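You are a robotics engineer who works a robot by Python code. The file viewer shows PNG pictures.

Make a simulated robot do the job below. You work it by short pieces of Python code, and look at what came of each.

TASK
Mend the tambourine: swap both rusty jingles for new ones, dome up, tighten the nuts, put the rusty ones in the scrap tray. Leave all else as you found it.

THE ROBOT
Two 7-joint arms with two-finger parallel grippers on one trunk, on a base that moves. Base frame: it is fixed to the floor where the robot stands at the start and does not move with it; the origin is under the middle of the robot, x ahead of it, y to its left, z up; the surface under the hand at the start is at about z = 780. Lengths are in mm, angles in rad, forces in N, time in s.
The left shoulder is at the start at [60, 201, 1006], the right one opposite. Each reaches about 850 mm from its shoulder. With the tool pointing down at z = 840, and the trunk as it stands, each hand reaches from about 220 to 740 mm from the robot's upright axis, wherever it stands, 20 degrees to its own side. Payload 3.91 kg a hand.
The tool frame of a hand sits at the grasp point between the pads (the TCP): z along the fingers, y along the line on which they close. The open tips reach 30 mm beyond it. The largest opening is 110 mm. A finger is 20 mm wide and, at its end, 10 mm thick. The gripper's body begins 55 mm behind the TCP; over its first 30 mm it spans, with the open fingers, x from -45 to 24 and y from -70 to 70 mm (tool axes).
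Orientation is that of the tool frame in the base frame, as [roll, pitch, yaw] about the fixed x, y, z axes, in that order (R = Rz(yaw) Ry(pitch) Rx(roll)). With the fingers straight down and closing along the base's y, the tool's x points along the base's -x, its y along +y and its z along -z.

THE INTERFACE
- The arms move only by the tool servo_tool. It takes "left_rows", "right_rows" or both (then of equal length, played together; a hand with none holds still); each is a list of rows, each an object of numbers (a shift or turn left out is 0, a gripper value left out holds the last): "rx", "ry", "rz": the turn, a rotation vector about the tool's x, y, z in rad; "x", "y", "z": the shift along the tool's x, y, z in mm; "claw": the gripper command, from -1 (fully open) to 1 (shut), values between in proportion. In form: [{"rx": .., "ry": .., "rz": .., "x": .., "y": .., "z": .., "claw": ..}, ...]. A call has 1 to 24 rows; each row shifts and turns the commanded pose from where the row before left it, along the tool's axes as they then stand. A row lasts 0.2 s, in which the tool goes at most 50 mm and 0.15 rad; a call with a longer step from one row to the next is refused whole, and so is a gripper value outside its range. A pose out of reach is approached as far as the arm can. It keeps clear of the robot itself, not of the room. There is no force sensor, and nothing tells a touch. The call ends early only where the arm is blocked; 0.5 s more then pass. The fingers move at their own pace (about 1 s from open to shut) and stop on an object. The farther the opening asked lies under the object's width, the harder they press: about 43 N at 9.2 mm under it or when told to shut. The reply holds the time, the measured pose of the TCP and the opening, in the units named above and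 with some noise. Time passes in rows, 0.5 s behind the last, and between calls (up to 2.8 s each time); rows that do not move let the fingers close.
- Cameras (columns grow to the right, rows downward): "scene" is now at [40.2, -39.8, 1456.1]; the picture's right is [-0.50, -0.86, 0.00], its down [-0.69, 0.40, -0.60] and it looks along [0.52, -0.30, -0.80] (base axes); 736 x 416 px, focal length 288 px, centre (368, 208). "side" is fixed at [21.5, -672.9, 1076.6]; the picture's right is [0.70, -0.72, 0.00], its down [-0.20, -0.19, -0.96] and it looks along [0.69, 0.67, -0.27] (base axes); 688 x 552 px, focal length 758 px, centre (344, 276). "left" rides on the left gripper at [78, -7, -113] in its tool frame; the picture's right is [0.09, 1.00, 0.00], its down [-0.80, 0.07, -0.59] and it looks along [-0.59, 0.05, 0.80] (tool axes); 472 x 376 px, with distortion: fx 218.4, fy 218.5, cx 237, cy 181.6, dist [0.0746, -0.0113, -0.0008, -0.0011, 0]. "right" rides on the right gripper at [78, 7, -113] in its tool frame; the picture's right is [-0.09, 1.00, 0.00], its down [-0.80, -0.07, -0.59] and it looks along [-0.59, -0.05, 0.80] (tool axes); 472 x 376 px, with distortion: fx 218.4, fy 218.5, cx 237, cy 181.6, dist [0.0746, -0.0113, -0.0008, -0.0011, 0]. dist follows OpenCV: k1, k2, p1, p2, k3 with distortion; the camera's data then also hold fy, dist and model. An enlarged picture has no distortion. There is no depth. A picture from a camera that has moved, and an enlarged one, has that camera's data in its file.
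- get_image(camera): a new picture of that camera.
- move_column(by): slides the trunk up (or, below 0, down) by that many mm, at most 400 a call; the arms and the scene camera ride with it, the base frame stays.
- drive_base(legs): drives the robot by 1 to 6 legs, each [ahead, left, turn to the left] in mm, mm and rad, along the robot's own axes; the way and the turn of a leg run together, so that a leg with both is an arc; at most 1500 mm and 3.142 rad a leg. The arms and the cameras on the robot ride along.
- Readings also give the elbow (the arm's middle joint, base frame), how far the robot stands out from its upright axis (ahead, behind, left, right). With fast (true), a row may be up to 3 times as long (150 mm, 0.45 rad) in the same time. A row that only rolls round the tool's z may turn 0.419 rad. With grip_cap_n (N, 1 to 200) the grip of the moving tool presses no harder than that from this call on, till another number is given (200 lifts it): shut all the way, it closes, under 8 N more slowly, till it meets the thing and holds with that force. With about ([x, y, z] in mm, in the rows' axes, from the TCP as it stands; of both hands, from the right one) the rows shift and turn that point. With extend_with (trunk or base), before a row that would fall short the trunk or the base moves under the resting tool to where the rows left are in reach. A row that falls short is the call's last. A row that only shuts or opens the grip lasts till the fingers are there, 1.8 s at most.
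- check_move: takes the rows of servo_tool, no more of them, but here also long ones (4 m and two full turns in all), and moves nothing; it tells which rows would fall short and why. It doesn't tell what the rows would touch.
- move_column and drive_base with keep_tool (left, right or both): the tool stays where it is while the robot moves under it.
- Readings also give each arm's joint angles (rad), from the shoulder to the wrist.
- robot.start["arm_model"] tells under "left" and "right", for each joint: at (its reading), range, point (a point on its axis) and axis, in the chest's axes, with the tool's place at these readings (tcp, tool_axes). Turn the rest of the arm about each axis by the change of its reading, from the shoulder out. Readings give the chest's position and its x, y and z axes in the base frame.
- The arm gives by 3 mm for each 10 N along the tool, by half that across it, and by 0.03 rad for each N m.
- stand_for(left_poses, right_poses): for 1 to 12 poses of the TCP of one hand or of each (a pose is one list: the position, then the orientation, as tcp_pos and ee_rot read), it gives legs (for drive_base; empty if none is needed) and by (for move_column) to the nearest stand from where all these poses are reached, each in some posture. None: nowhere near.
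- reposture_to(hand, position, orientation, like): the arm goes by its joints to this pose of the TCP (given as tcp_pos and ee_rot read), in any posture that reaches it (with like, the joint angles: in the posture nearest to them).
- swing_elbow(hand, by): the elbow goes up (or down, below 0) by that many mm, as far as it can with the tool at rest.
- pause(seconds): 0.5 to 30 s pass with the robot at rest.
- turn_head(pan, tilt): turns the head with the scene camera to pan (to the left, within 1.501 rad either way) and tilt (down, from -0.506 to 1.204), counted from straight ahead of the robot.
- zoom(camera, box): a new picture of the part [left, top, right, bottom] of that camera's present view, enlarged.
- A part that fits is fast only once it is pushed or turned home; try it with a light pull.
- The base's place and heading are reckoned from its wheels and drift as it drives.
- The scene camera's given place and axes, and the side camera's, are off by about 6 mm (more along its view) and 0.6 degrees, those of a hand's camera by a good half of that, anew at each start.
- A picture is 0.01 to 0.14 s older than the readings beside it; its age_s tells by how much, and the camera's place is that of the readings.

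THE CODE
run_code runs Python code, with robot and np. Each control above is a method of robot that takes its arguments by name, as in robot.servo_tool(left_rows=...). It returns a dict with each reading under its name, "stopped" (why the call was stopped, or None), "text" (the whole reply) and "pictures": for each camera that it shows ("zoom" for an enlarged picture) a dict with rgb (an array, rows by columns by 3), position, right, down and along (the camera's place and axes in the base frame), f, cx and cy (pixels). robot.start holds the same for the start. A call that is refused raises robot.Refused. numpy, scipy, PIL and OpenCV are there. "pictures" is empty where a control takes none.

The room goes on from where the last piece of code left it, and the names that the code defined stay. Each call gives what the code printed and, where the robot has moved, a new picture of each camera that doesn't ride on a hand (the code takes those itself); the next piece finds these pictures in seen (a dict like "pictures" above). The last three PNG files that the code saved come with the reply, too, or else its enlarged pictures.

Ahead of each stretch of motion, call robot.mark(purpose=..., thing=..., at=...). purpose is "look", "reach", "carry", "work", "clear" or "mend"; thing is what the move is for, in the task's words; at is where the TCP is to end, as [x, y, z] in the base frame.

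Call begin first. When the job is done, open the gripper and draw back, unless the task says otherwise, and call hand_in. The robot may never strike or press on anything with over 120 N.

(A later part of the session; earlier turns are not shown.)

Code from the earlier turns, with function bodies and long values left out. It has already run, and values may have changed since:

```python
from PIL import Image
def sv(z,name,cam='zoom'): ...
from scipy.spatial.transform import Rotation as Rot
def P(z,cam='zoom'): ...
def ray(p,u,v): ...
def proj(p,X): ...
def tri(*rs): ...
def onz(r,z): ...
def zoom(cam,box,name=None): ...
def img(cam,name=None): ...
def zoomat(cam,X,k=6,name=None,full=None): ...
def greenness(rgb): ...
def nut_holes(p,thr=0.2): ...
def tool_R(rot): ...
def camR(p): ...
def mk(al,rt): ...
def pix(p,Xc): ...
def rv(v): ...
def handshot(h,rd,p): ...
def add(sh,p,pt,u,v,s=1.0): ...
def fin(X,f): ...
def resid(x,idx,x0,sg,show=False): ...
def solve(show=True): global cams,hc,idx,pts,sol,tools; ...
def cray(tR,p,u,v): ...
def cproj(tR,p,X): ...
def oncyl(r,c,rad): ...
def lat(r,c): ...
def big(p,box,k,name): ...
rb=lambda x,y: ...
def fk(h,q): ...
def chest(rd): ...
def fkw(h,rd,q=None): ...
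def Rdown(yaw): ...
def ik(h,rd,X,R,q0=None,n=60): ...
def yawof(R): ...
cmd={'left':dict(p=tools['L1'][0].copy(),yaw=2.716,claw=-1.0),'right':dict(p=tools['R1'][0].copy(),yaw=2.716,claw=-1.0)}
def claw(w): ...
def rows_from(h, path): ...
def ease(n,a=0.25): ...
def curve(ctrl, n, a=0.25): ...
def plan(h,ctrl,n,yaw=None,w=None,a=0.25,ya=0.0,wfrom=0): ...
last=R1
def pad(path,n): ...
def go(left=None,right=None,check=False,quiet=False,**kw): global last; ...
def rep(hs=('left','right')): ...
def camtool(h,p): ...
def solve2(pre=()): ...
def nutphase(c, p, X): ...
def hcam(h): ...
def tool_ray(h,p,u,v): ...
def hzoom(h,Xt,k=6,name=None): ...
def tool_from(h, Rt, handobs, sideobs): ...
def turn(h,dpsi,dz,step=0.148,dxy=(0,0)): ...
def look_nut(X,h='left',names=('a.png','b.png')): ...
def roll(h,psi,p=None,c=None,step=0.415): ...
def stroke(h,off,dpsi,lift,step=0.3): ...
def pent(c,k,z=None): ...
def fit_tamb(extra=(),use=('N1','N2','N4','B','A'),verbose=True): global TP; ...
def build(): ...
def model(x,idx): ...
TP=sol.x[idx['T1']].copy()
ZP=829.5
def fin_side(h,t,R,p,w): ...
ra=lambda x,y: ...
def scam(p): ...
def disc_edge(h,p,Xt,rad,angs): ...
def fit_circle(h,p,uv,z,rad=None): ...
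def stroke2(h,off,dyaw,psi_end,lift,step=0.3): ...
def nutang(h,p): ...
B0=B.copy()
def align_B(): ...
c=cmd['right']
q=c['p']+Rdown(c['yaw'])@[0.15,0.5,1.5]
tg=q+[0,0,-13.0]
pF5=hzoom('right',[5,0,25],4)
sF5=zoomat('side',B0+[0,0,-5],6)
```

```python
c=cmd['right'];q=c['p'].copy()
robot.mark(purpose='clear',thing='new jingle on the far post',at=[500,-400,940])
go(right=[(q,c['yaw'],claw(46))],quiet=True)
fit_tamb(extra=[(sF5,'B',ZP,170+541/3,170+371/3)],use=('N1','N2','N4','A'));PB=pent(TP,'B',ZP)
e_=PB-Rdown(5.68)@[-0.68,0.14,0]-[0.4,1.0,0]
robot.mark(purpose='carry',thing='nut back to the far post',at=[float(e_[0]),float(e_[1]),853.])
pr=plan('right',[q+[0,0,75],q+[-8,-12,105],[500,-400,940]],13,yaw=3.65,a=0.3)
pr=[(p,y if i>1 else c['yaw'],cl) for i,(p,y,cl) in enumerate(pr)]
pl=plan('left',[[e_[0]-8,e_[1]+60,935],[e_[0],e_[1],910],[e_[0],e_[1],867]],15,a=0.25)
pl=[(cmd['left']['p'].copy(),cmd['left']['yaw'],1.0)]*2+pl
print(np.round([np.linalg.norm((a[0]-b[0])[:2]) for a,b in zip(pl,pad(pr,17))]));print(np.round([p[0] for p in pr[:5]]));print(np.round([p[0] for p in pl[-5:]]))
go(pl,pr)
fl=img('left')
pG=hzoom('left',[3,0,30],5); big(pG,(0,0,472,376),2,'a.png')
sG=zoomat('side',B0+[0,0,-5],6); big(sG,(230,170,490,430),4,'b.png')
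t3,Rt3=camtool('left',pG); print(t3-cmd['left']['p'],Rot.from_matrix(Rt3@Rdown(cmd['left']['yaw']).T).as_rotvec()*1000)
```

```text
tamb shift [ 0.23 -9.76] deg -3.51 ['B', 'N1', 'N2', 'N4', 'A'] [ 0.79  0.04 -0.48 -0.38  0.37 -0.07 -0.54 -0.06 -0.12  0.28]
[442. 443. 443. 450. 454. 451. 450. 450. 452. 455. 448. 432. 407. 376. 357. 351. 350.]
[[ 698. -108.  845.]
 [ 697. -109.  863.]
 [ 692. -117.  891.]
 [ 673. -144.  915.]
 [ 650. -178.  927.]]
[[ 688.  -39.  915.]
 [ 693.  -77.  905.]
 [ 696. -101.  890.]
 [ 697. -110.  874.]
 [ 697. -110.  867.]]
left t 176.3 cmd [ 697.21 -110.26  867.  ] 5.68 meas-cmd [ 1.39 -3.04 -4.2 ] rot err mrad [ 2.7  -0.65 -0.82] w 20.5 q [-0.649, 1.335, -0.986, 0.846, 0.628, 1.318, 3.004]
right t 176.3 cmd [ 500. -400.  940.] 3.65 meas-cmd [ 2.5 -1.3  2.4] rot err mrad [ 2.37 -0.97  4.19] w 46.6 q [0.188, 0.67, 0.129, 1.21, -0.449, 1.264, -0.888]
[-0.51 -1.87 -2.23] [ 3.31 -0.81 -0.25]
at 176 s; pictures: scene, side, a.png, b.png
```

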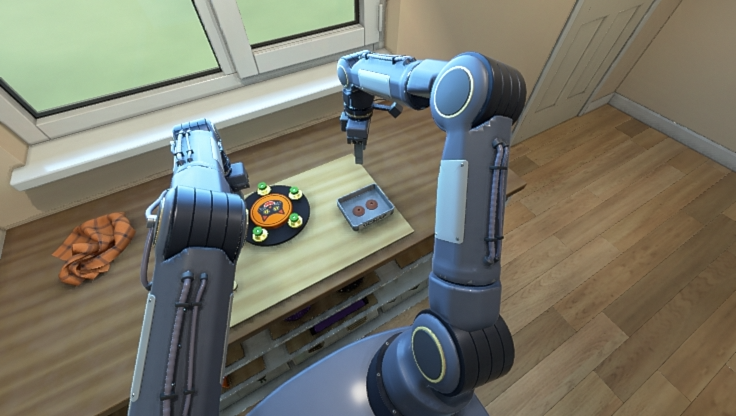

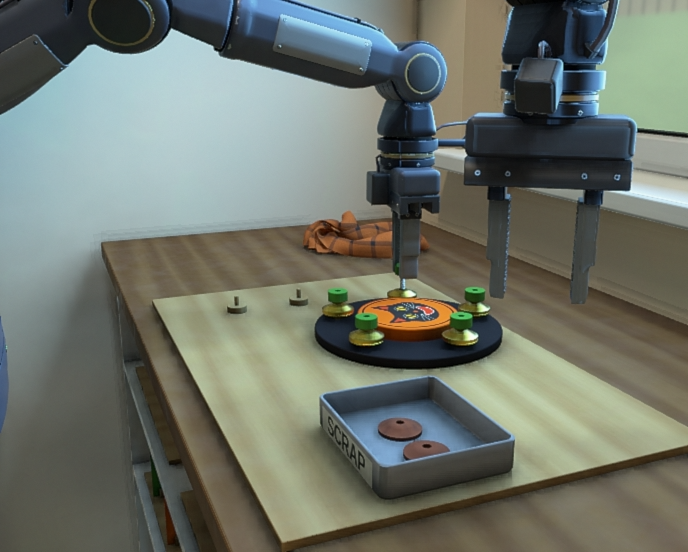

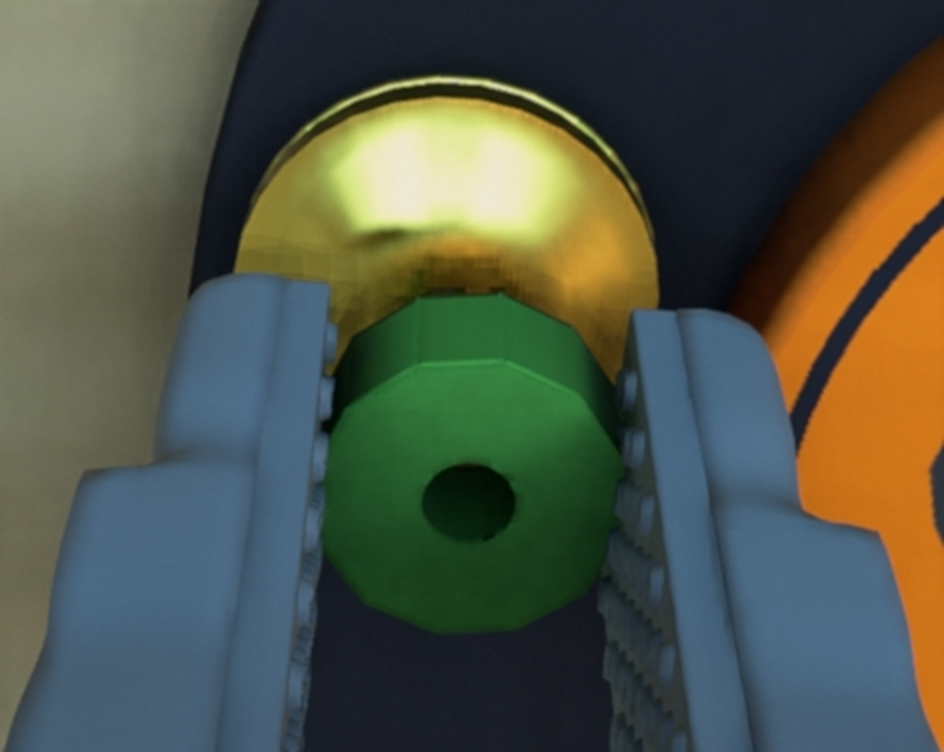

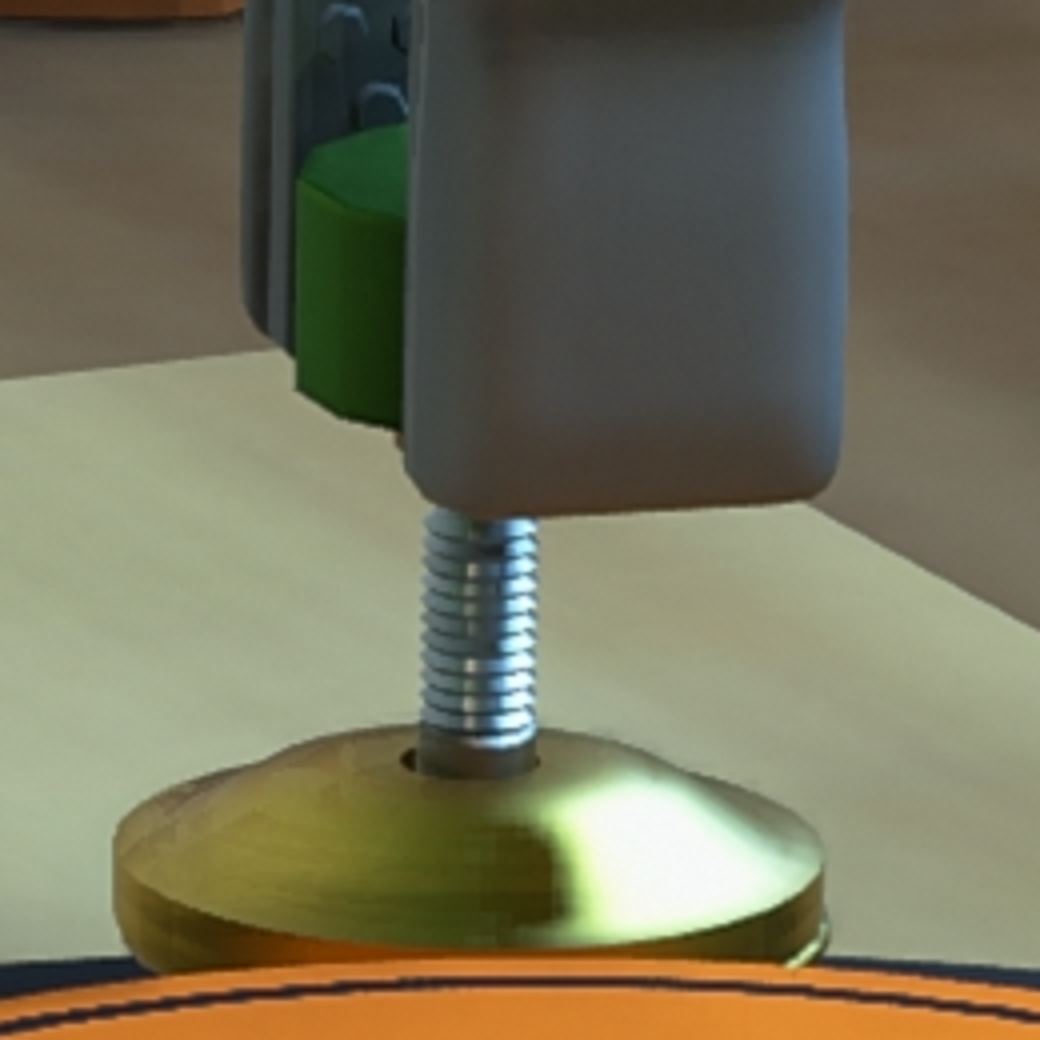

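```python
def nut_align(pG,sG,fl,sidefeat):
    Rm=handshot('left',last,pG)[1];ho=[]
    for k in('N1','N2','A','N4'):
        uv=proj(fl,pent(TP,k))
        if not(0<uv[0]<472 and 0<uv[1]<376): continue
        p=zoomat('left',pent(TP,k),6,full=fl);hs=[h for h in nut_holes(p) if h[2]>400];e=proj(p,pent(TP,k))
        if hs and np.hypot(hs[0][0]-e[0],hs[0][1]-e[1])<50: ho.append((p,pent(TP,k),hs[0][0],hs[0][1]))
    t,e=tool_from('left',Rm,ho,sidefeat)
    Xd=Rm.T@(pent(TP,'B',806.9)-t);uv=disc_edge('left',pG,Xd,18,np.arange(-60,61,4))
    print(t,e,'tool-cmd',t-cmd['left']['p'],'post in tool',Rm.T@(PB-t),'disc',Xd,fit_circle('left',pG,uv,Xd[2],18.16))
    return t,Rm
w=20.5
t,Rm=nut_align(pG,sG,fl,[(sG,[0,w/2+9.2,30],230+(404+843)/8,170+511/4)])
print('nut hole',onz(tool_ray('left',pG,468.5/2,503/2),18.4))
print('nut top z',oncyl(cray(cams['D'],sG,230+400/4,170+218/4),t+Rm@[-.7,0,0],11.2))
print('side lateral post',lat(cray(cams['D'],sG,230+480/4,170+640/4),PB),'nut left edge',lat(cray(cams['D'],sG,230+297/4,170+280/4),PB))
Image.fromarray(np.zeros((8,8,3),np.uint8)).save('n.png')
```

```text
[ 697.34 -111.51  864.56] [0.56, 0.25, 0.57] tool-cmd [ 0.14 -1.25 -2.44] post in tool [-1.7  -1.76 35.07] disc [-1.68 -1.69 57.67] (array([-2.33, -1.59]), np.float64(0.04661408359397159))
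nut hole [-0.93  0.05 18.4 ]
nut top z [ 685.68 -112.65  846.76]
side lateral post -0.10511687791135346 nut left edge -9.562183967385257
at 176 s; pictures: n.png
```

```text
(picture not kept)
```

```python
c=cmd['left'];q=c['p']+Rdown(c['yaw'])@[-1.1,-1.25,0.8]
go([(q,c['yaw'],1.0),(q+[0,0,-1.4],c['yaw'],1.0)])
def lookB():
    fl=img('left')
    pG=hzoom('left',[3,0,30],5); big(pG,(0,0,472,376),2,'a.png')
    sG=zoomat('side',B0+[0,0,-5],6); big(sG,(230,170,490,430),4,'b.png')
    g=(greenness(sG['rgb'])>0.25)[170:400,250:400]
    ys,xs=np.nonzero(g);rows=np.arange(np.percentile(ys,45),np.percentile(ys,65)).astype(int)
    xl=np.median([np.argmax(g[r]) for r in rows])+250
    print('nut left edge lateral +11.3:',lat(cray(cams['D'],sG,xl,170+rows.mean()),PB)+11.3,'green rows',ys.min()+170,ys.max()+170)
    nut_align(pG,sG,fl,[]) 
    return pG,sG
pG2,sG2=lookB()
```

```text
left t 177.2 cmd [ 697.01 -108.6   864.8 ] 5.68 meas-cmd [ 1.79  1.   -2.  ] rot err mrad [ 2.7  -0.65 -0.82] w 20.5 q [-0.653, 1.33, -0.986, 0.866, 0.627, 1.307, 2.993]
nut left edge lateral +11.3: -1.7044039583185366 green rows 207 308
[ 698.07 -107.46  863.99] [0.16, 0.16] tool-cmd [ 1.06  1.15 -0.81] post in tool [ 0.01  1.99 34.48] disc [ 0.04  2.06 57.08] (array([-0.38,  1.39]), np.float64(0.03832238187892366))
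at 177 s; pictures: scene, side, a.png, b.png
```

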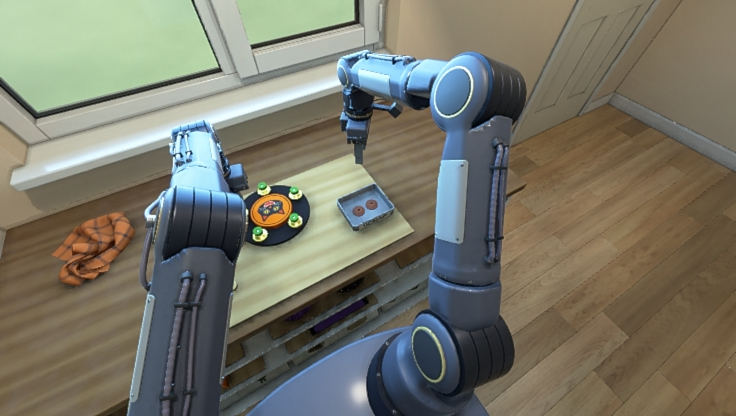

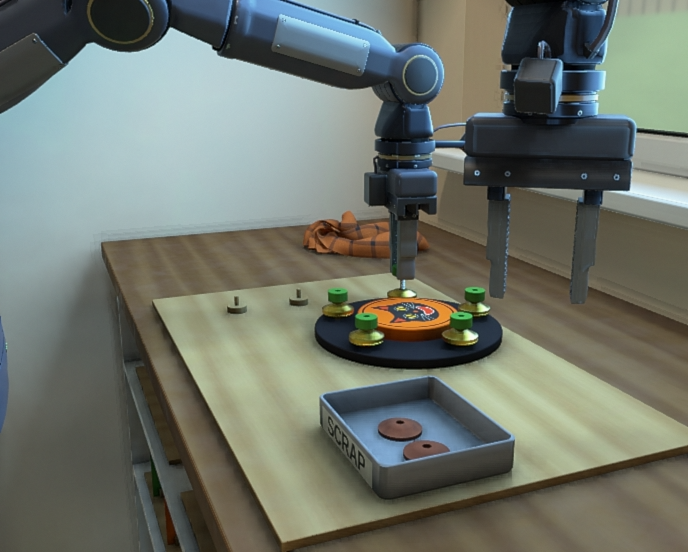

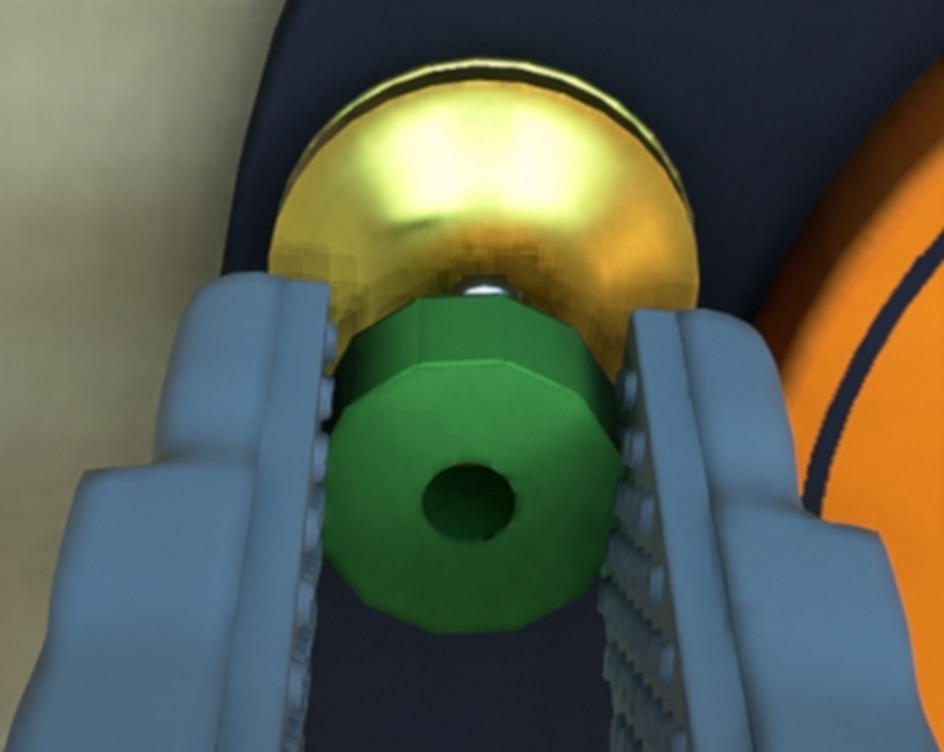

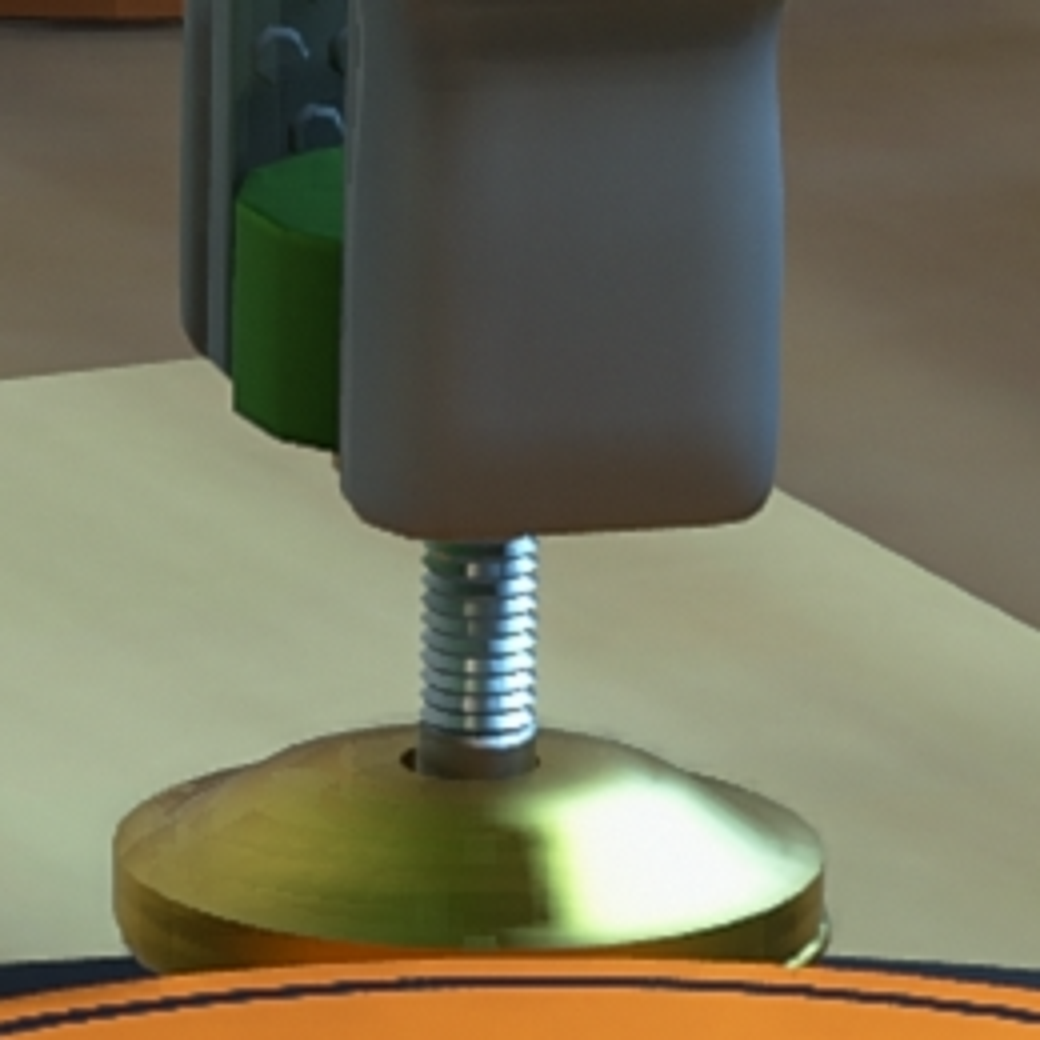

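```python
c=cmd['left'];q=c['p']+Rdown(c['yaw'])@[0.95,1.3,0.6]
go([(q,c['yaw'],1.0),(q+[0,0,-1.2],c['yaw'],1.0)])
pG3,sG3=lookB()
```

```text
left t 177.9 cmd [ 697.05 -110.21  863.  ] 5.68 meas-cmd [ 1.45 -0.69 -1.7 ] rot err mrad [ 2.7  -0.65 -0.82] w 20.5 q [-0.651, 1.335, -0.984, 0.857, 0.628, 1.309, 2.998]
nut left edge lateral +11.3: 0.1160042573824267 green rows 213 287
Traceback (most recent call last):
  File "code87", line 11, in lookB
    nut_align(pG,sG,fl,[])
    ~~~~~~~~~^^^^^^^^^^^^^
  File "code86", line 10, in nut_align
    print(t,e,'tool-cmd',t-cmd['left']['p'],'post in tool',Rm.T@(PB-t),'disc',Xd,fit_circle('left',pG,uv,Xd[2],18.16))
                                                                                 ~~~~~~~~~~^^^^^^^^^^^^^^^^^^^^^^^^^^
  File "code47", line 12, in fit_circle
    s=least_squares(lambda c:np.linalg.norm(X-c,axis=1)-rad,[0,0],loss='soft_l1',f_scale=.1);return s.x,np.std(s.fun)
  File "code47", line 12, in <lambda>
    s=least_squares(lambda c:np.linalg.norm(X-c,axis=1)-rad,[0,0],loss='soft_l1',f_scale=.1);return s.x,np.std(s.fun)
                                            ~^~
ValueError: operands could not be broadcast together with shapes (0,) (2,)
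at 178 s; pictures: scene, side, a.png, b.png
```

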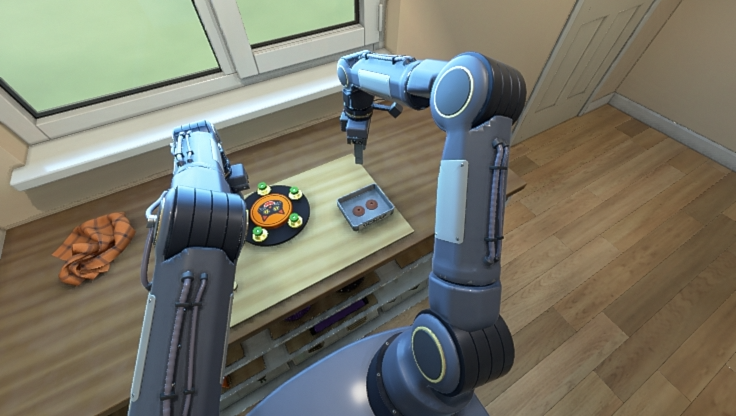

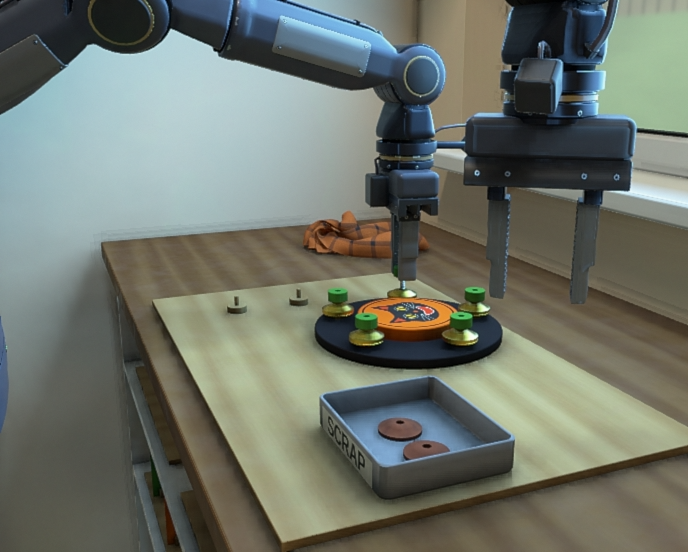

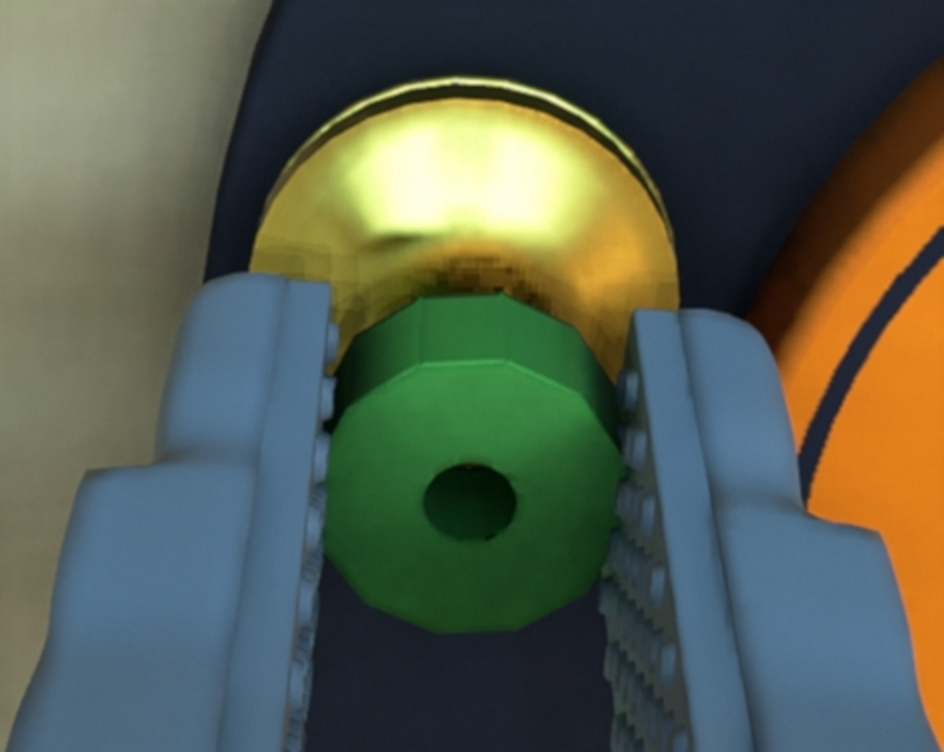

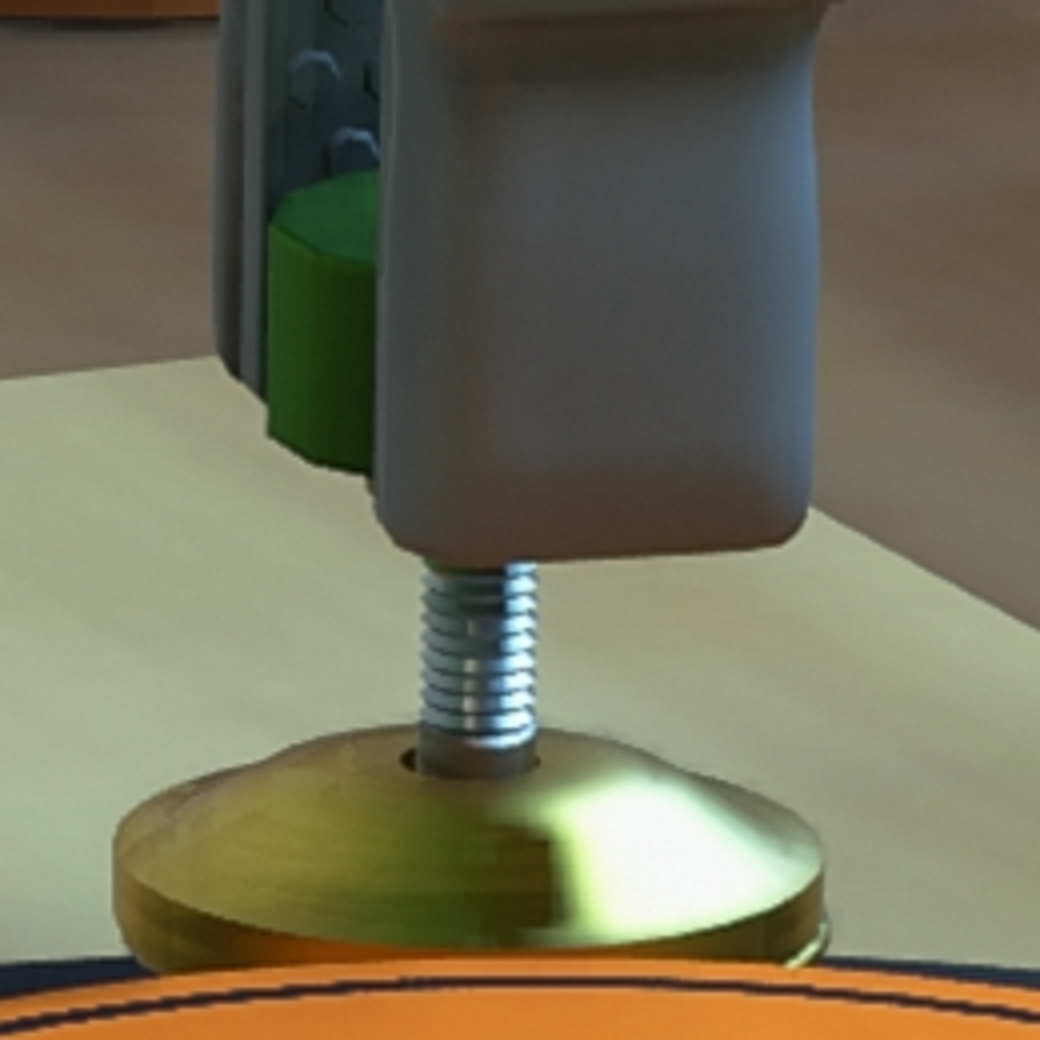

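```python
c=cmd['left'];q=c['p']+Rdown(c['yaw'])@[-0.3,-0.1,0]
go([(q+[0,0,-d],c['yaw'],1.0) for d in (1,2.5,4.5,7,9,10.2)])
pG4,sG4=look_nut(B0);big(sG4,(230,170,490,430),4,'c.png');print(nutang('left',pG4));fit_tamb(use=('N1','N2','N4','A'))
```

```text
left t 179.3 cmd [ 696.86 -109.96  852.8 ] 5.68 meas-cmd [ 1.14 -0.84 -1.5 ] rot err mrad [-0.08 -1.16 -0.81] w 20.5 q [-0.648, 1.346, -0.977, 0.869, 0.632, 1.286, 2.993]
hand [ 237.6  207.5 1680. ] [-0.51  0.17 18.4 ]
side [[136.0, 520.3, 256.0]]
cam-cmd [0.93 0.25 0.1 ] [ 2.66 -0.   -0.04]
(np.float64(22.323065664656035), np.float64(3.11469011962847))
tamb shift [ 0.29 -9.58] deg -3.5 ['N1', 'N2', 'N4', 'A'] [ 0.4  -0.28  0.38  0.13 -0.53 -0.29 -0.27 -0.02]
at 179 s; pictures: scene, side, a.png, b.png, c.png
```

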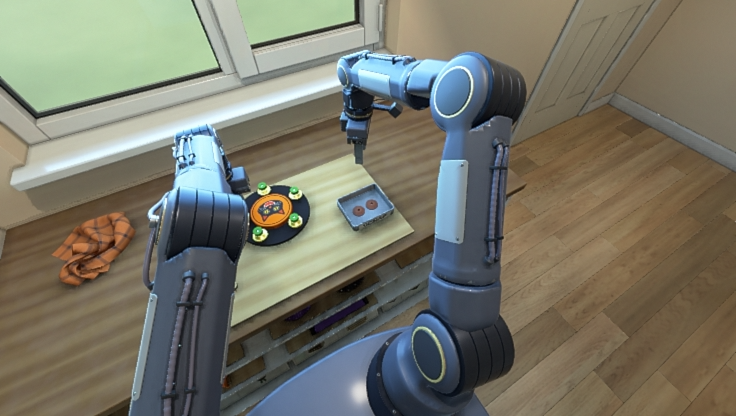

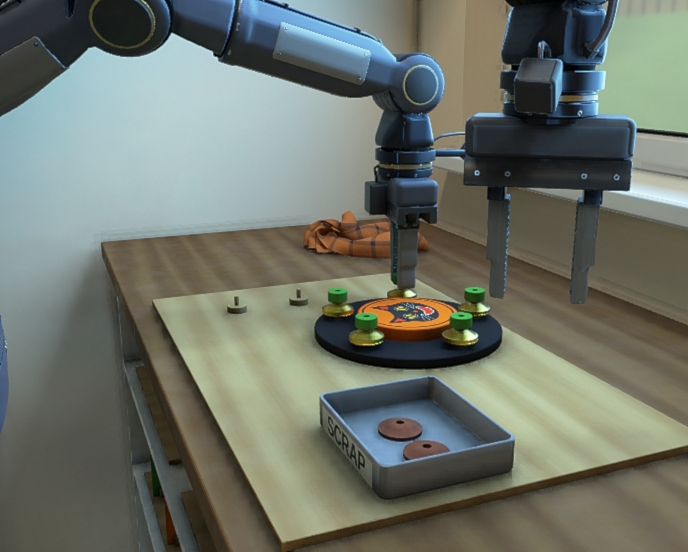

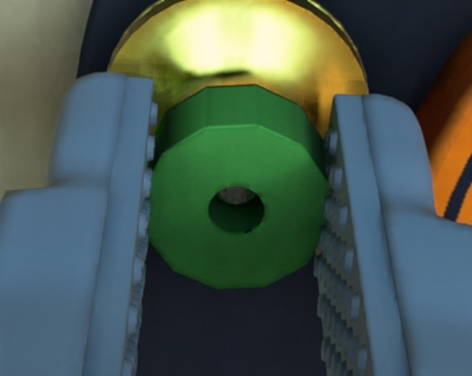

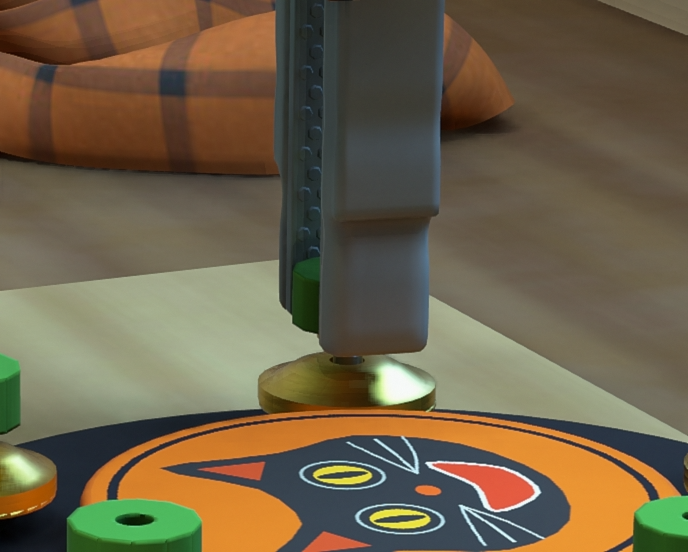

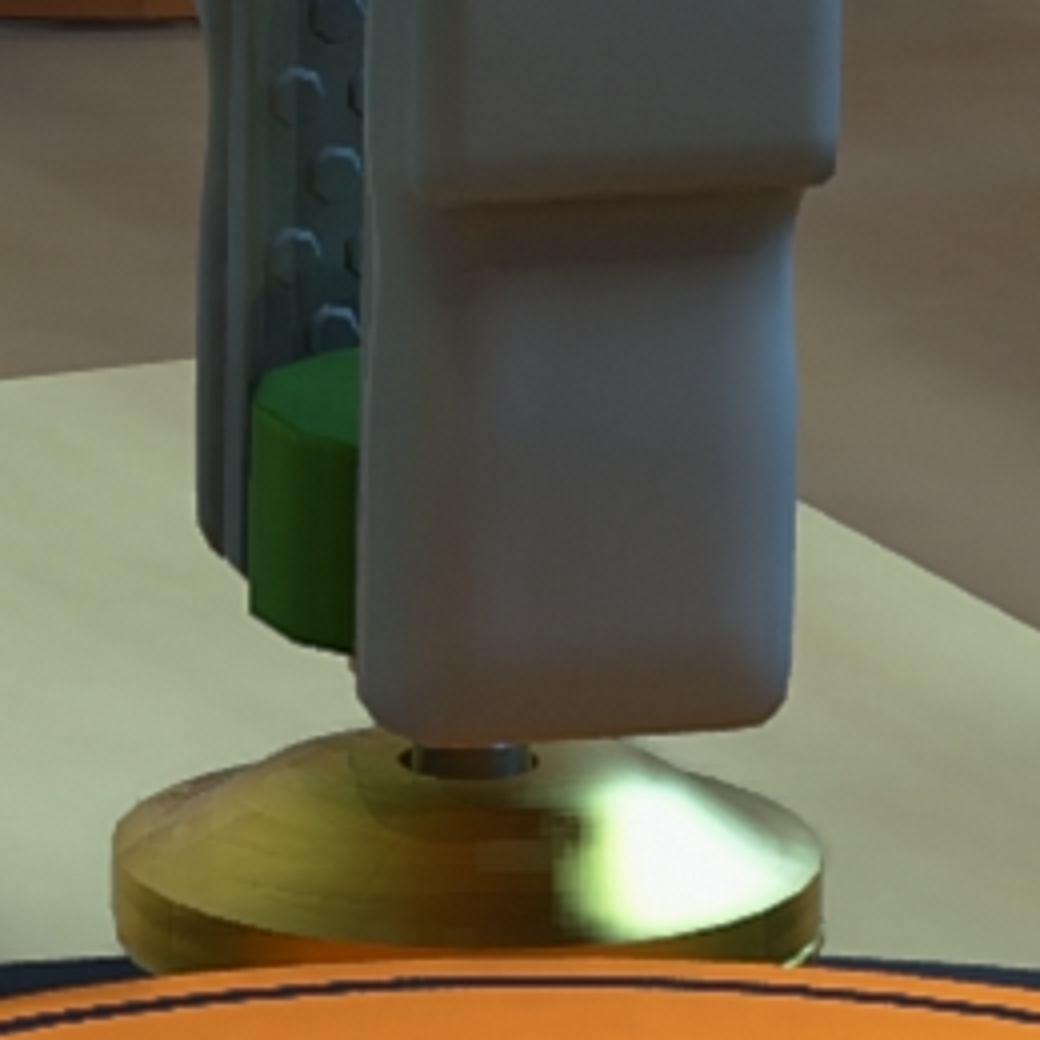

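```python
robot.mark(purpose='work',thing='nut on the far post',at=[float(PB[0]),float(PB[1]),850.])
c=cmd['left'];q=c['p']+[0,0,-1.2]
go([(q,c['yaw'],1.0)]+roll('left',-0.76,q,1.0,0.29))
pG5,sG5=look_nut(B0);big(sG5,(230,170,490,430),4,'c.png');print(nutang('left',pG5));fit_tamb(use=('N1','N2','N4','A'))
```

```text
left t 184.6 cmd [ 696.86 -109.96  851.6 ] -0.76 meas-cmd [ 0.84  1.46 -0.3 ] rot err mrad [1.12 0.32 5.  ] w 20.5 q [-0.239, 1.175, 0.162, 0.876, -0.511, 1.251, -2.962]
hand [ 237.1  209.2 1822. ] [-0.74  0.13 18.4 ]
side [[136.1, 520.6, 255.0]]
cam-cmd [ 0.67  1.41 -0.08] [-0.41 -0.94  4.28]
(np.float64(22.600215875946116), np.float64(24.100407270151024))
tamb shift [ 0.16 -9.58] deg -3.43 ['N1', 'N2', 'N4', 'A'] [ 0.21 -0.15  0.33  0.22 -0.37 -0.26 -0.18 -0.13]
at 185 s; pictures: scene, side, a.png, b.png, c.png
```

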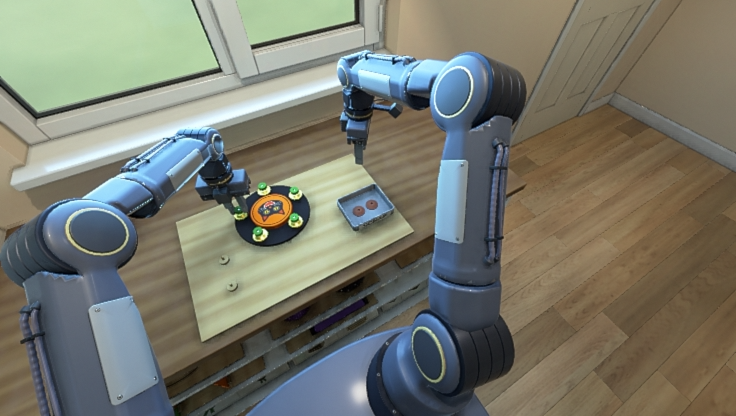

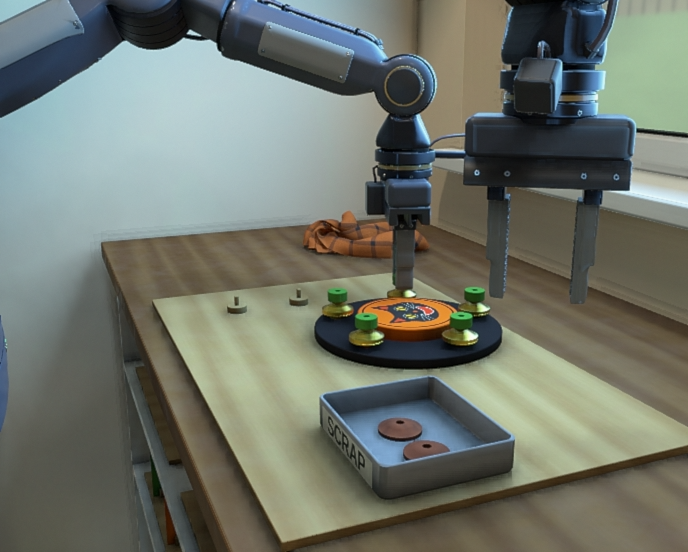

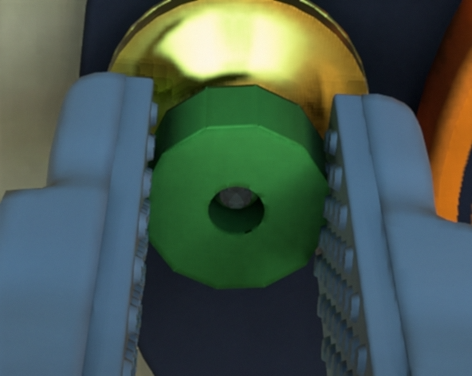

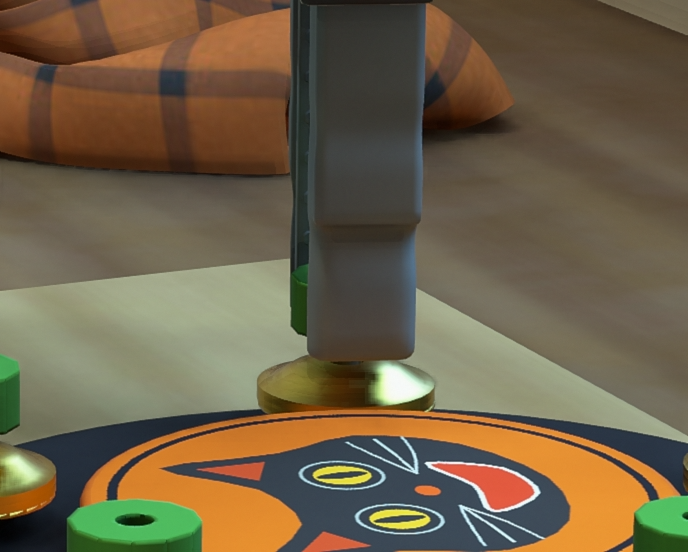

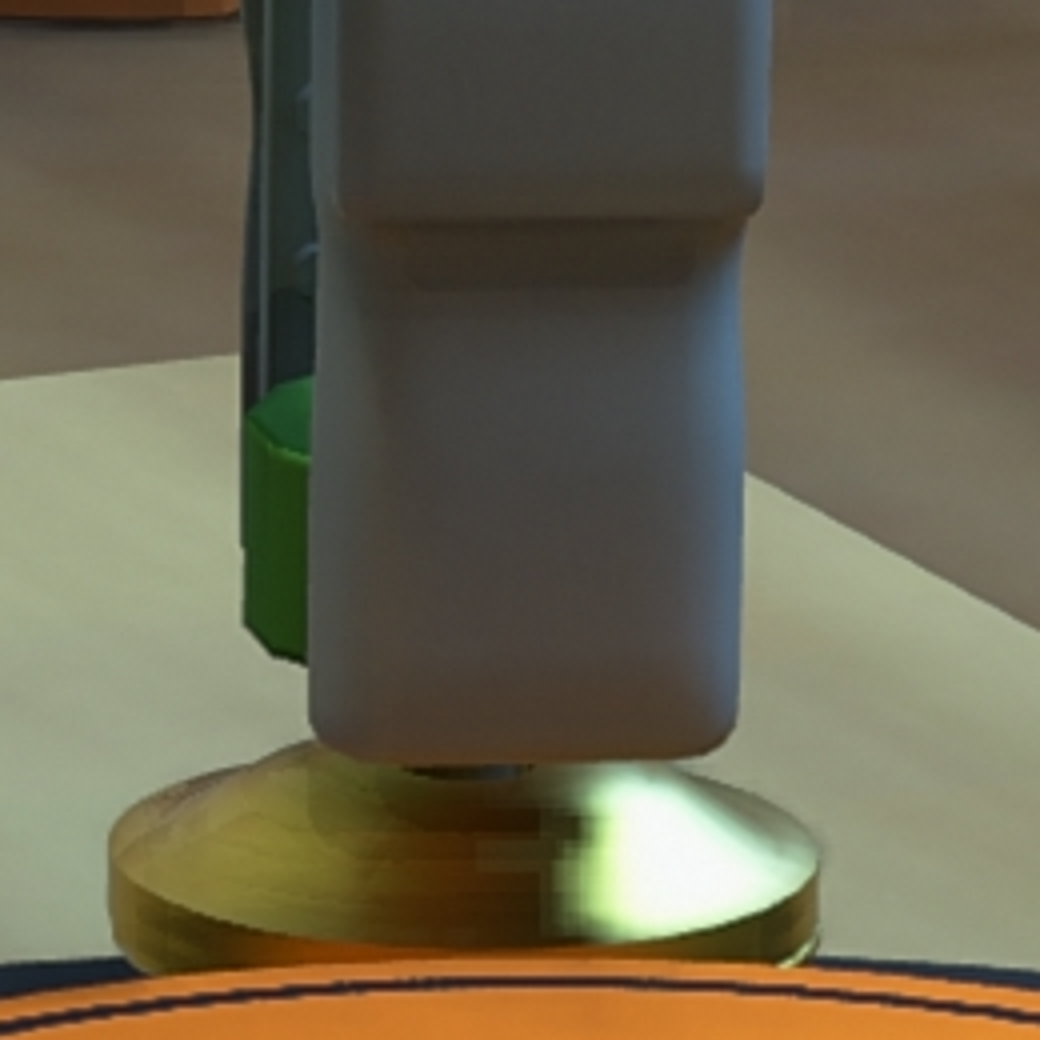

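```python
c=cmd['left'];q=c['p'].copy()
go([(q,c['yaw'],claw(32))]+roll('left',c['yaw']+2*np.pi,q,claw(32)))
pG6,sG6=look_nut(B0);print(nutang('left',pG6))
```

```text
left t 189.0 cmd [ 696.86 -109.96  851.6 ] 5.523 meas-cmd [ 0.54  0.76 -2.2 ] rot err mrad [-0.51  3.23  5.  ] w 32.6 q [-0.642, 1.34, -0.963, 0.871, 0.62, 1.283, 2.845]
hand [ 236.   213.1 1650. ] [-1.3   0.05 18.4 ]
side [[135.8, 520.4, 259.0]]
cam-cmd [ 0.29  1.16 -1.45] [0.15 2.3  4.62]
(np.float64(22.665652941057335), np.float64(24.054462105340903))
at 189 s; pictures: scene, side, a.png, b.png
```

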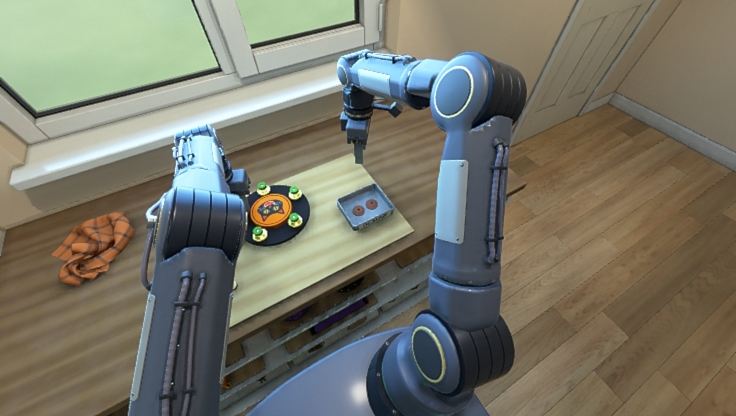

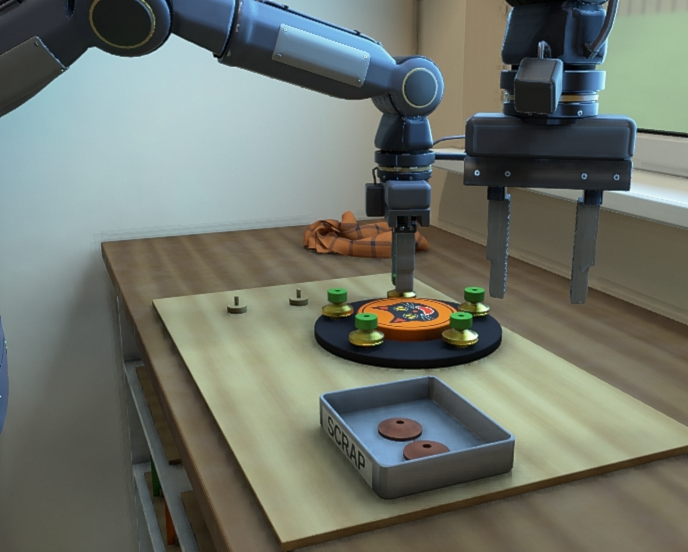

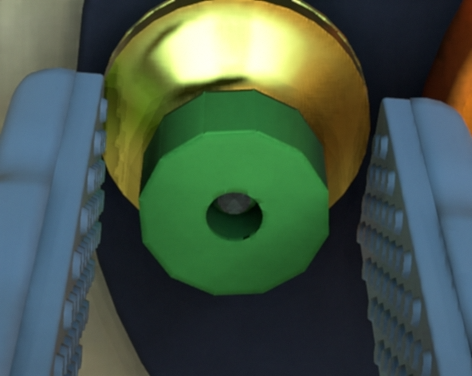

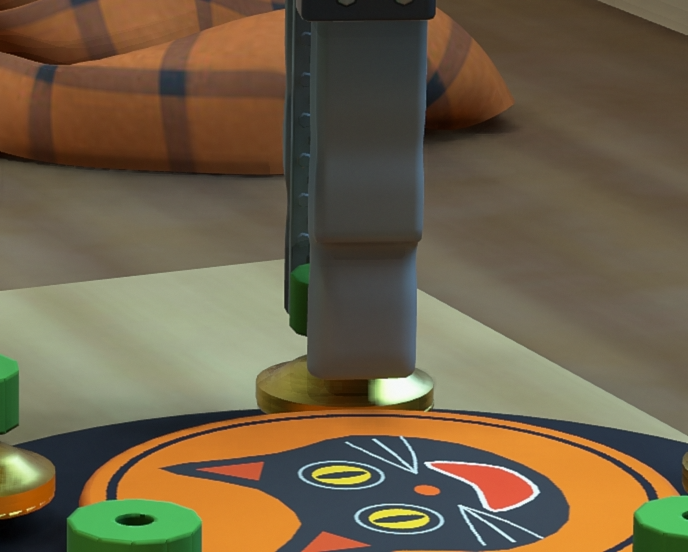

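```python
path=stroke2('left',[-0.4,0.05,-0.3],0,-0.785,-1.2,step=0.31);print(len(path))
go(path)
pG7,sG7=look_nut(B0,names=(None,None));print(nutang('left',pG7))
c=cmd['left'];q=c['p'].copy()
go([(q,c['yaw'],claw(32))]+roll('left',c['yaw']+2*np.pi,q,claw(32)))
pG8,sG8=look_nut(B0);big(sG8,(230,170,490,430),4,'c.png');print(nutang('left',pG8));fit_tamb(use=('N1','N2','N4','A'))
```

```text
24
left t 195.6 cmd [ 696.54 -109.72  850.7 ] -0.785 meas-cmd [ 0.66  0.92 -1.4 ] rot err mrad [ 3.96  1.7  -3.  ] w 20.4 q [-0.232, 1.176, 0.178, 0.88, -0.525, 1.255, -2.985]
hand [ 237.4  214.4 1863. ] [-1.46  0.23 18.4 ]
side [[132.0, 520.9, 259.0]]
cam-cmd [ 0.31  1.82 -1.55] [ 3.15  1.58 -1.09]
(np.float64(22.4548256436416), np.float64(22.50583223940282))
left t 200.1 cmd [ 696.54 -109.72  850.7 ] 5.498 meas-cmd [ 0.96  0.72 -1.5 ] rot err mrad [-1.13  1.12  6.  ] w 32.6 q [-0.635, 1.333, -0.935, 0.876, 0.595, 1.269, 2.827]
hand [ 244.3  216.9 1926. ] [-1.74  1.08 18.4 ]
side [[133.0, 522.5, 249.0]]
cam-cmd [ 0.85  1.58 -0.87] [-2.08  2.14  4.79]
(np.float64(22.782921653095173), np.float64(22.51438324816276))
tamb shift [-0.98 -9.82] deg -3.4 ['N1', 'N2', 'N4', 'A'] [ 0.17 -0.19  0.3   0.22 -0.29 -0.18 -0.19 -0.14]
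at 200 s; pictures: scene, side, a.png, b.png, c.png
```

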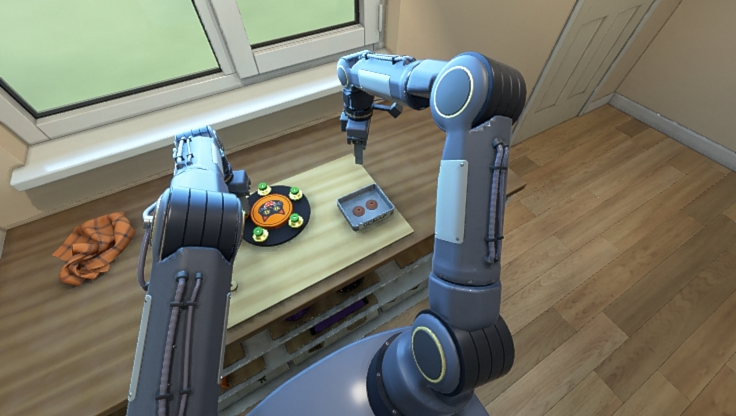

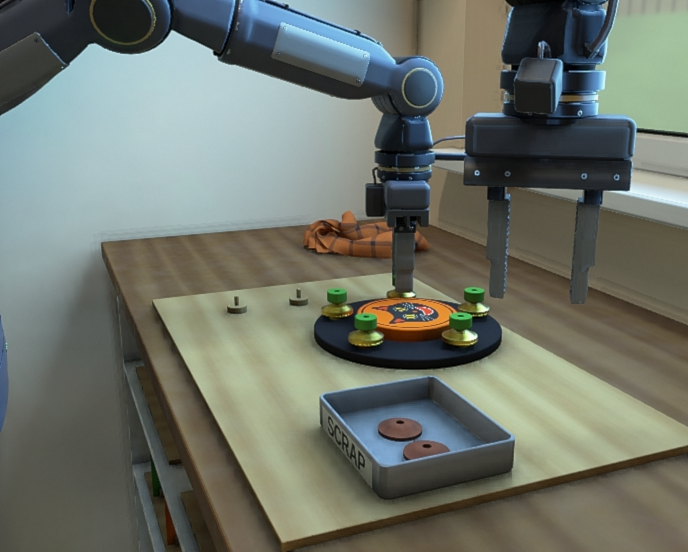

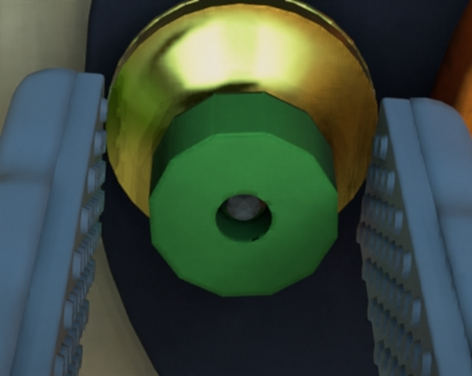

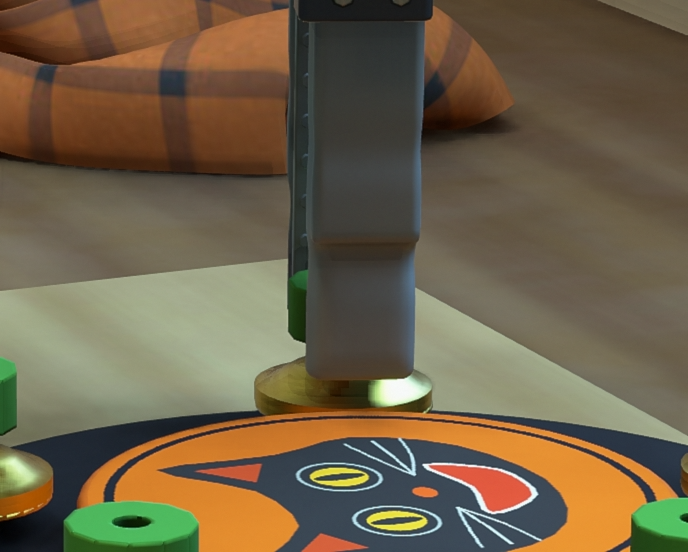

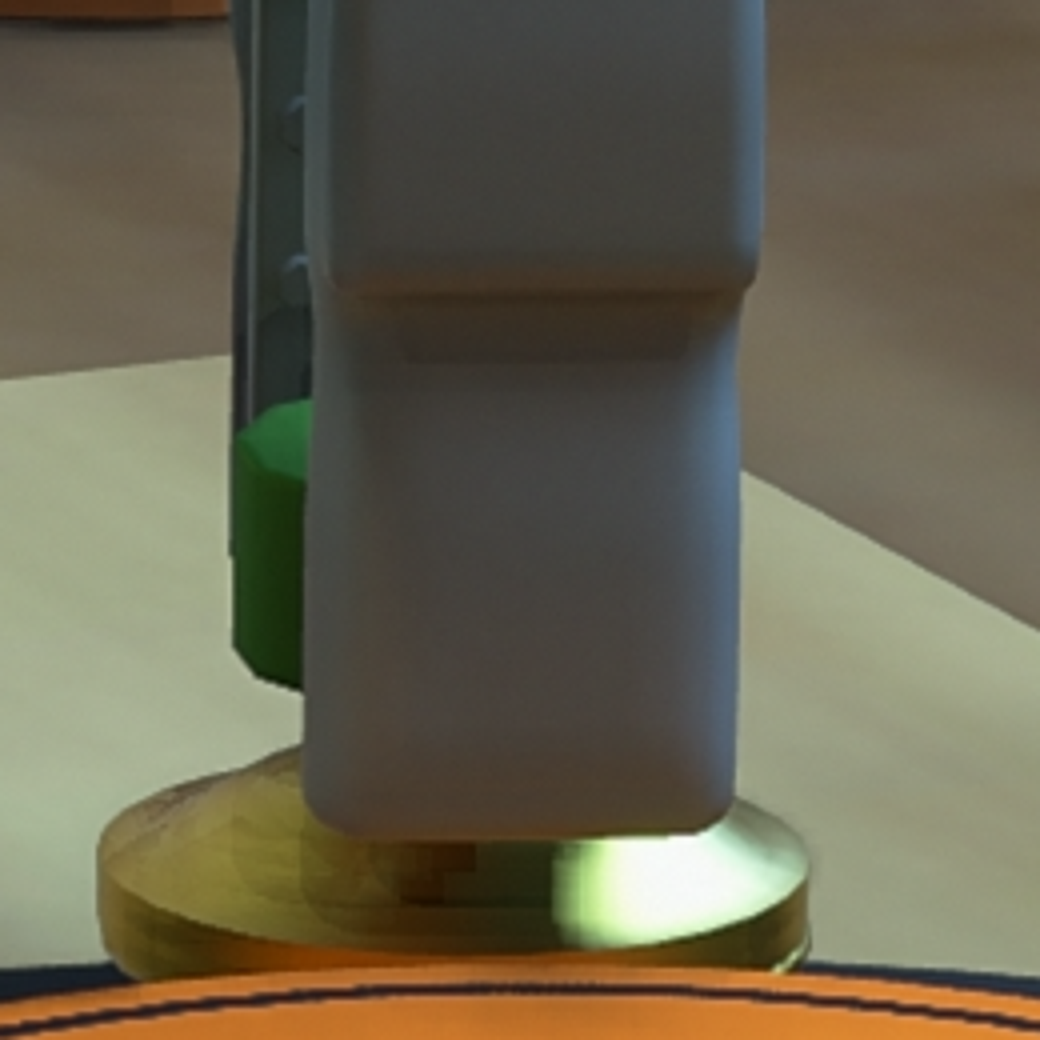

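```python
path=stroke2('left',[-0.9,1.0,-0.3],0,-0.42,-1.4,step=0.33)
q=path[-1][0];path+=[(q,y,1.0) for y in(-0.58,-0.70,-0.785)];print(len(path))
go(path)
pG9,sG9=look_nut(B0);big(sG9,(230,170,490,430),4,'c.png');print(nutang('left',pG9));fit_tamb(use=('N1','N2','N4','A'))
```

```text
24
left t 206.1 cmd [ 695.2  -109.79  849.6 ] -0.785 meas-cmd [-0.8  -0.11 -1.4 ] rot err mrad [1.83 1.   5.  ] w 20.7 q [-0.227, 1.176, 0.192, 0.887, -0.543, 1.251, -2.967]
hand [ 237.9  202.6 1935. ] [ 0.17  0.14 18.4 ]
side [[570.1, 531.9, 318.0]]
cam-cmd [-0.9   0.84 -1.48] [3.49 0.78 3.86]
(np.float64(22.590936379213616), np.float64(22.652956527395332))
tamb shift [-0.98 -9.82] deg -3.4 [] []
at 206 s; pictures: scene, side, a.png, b.png, c.png
```

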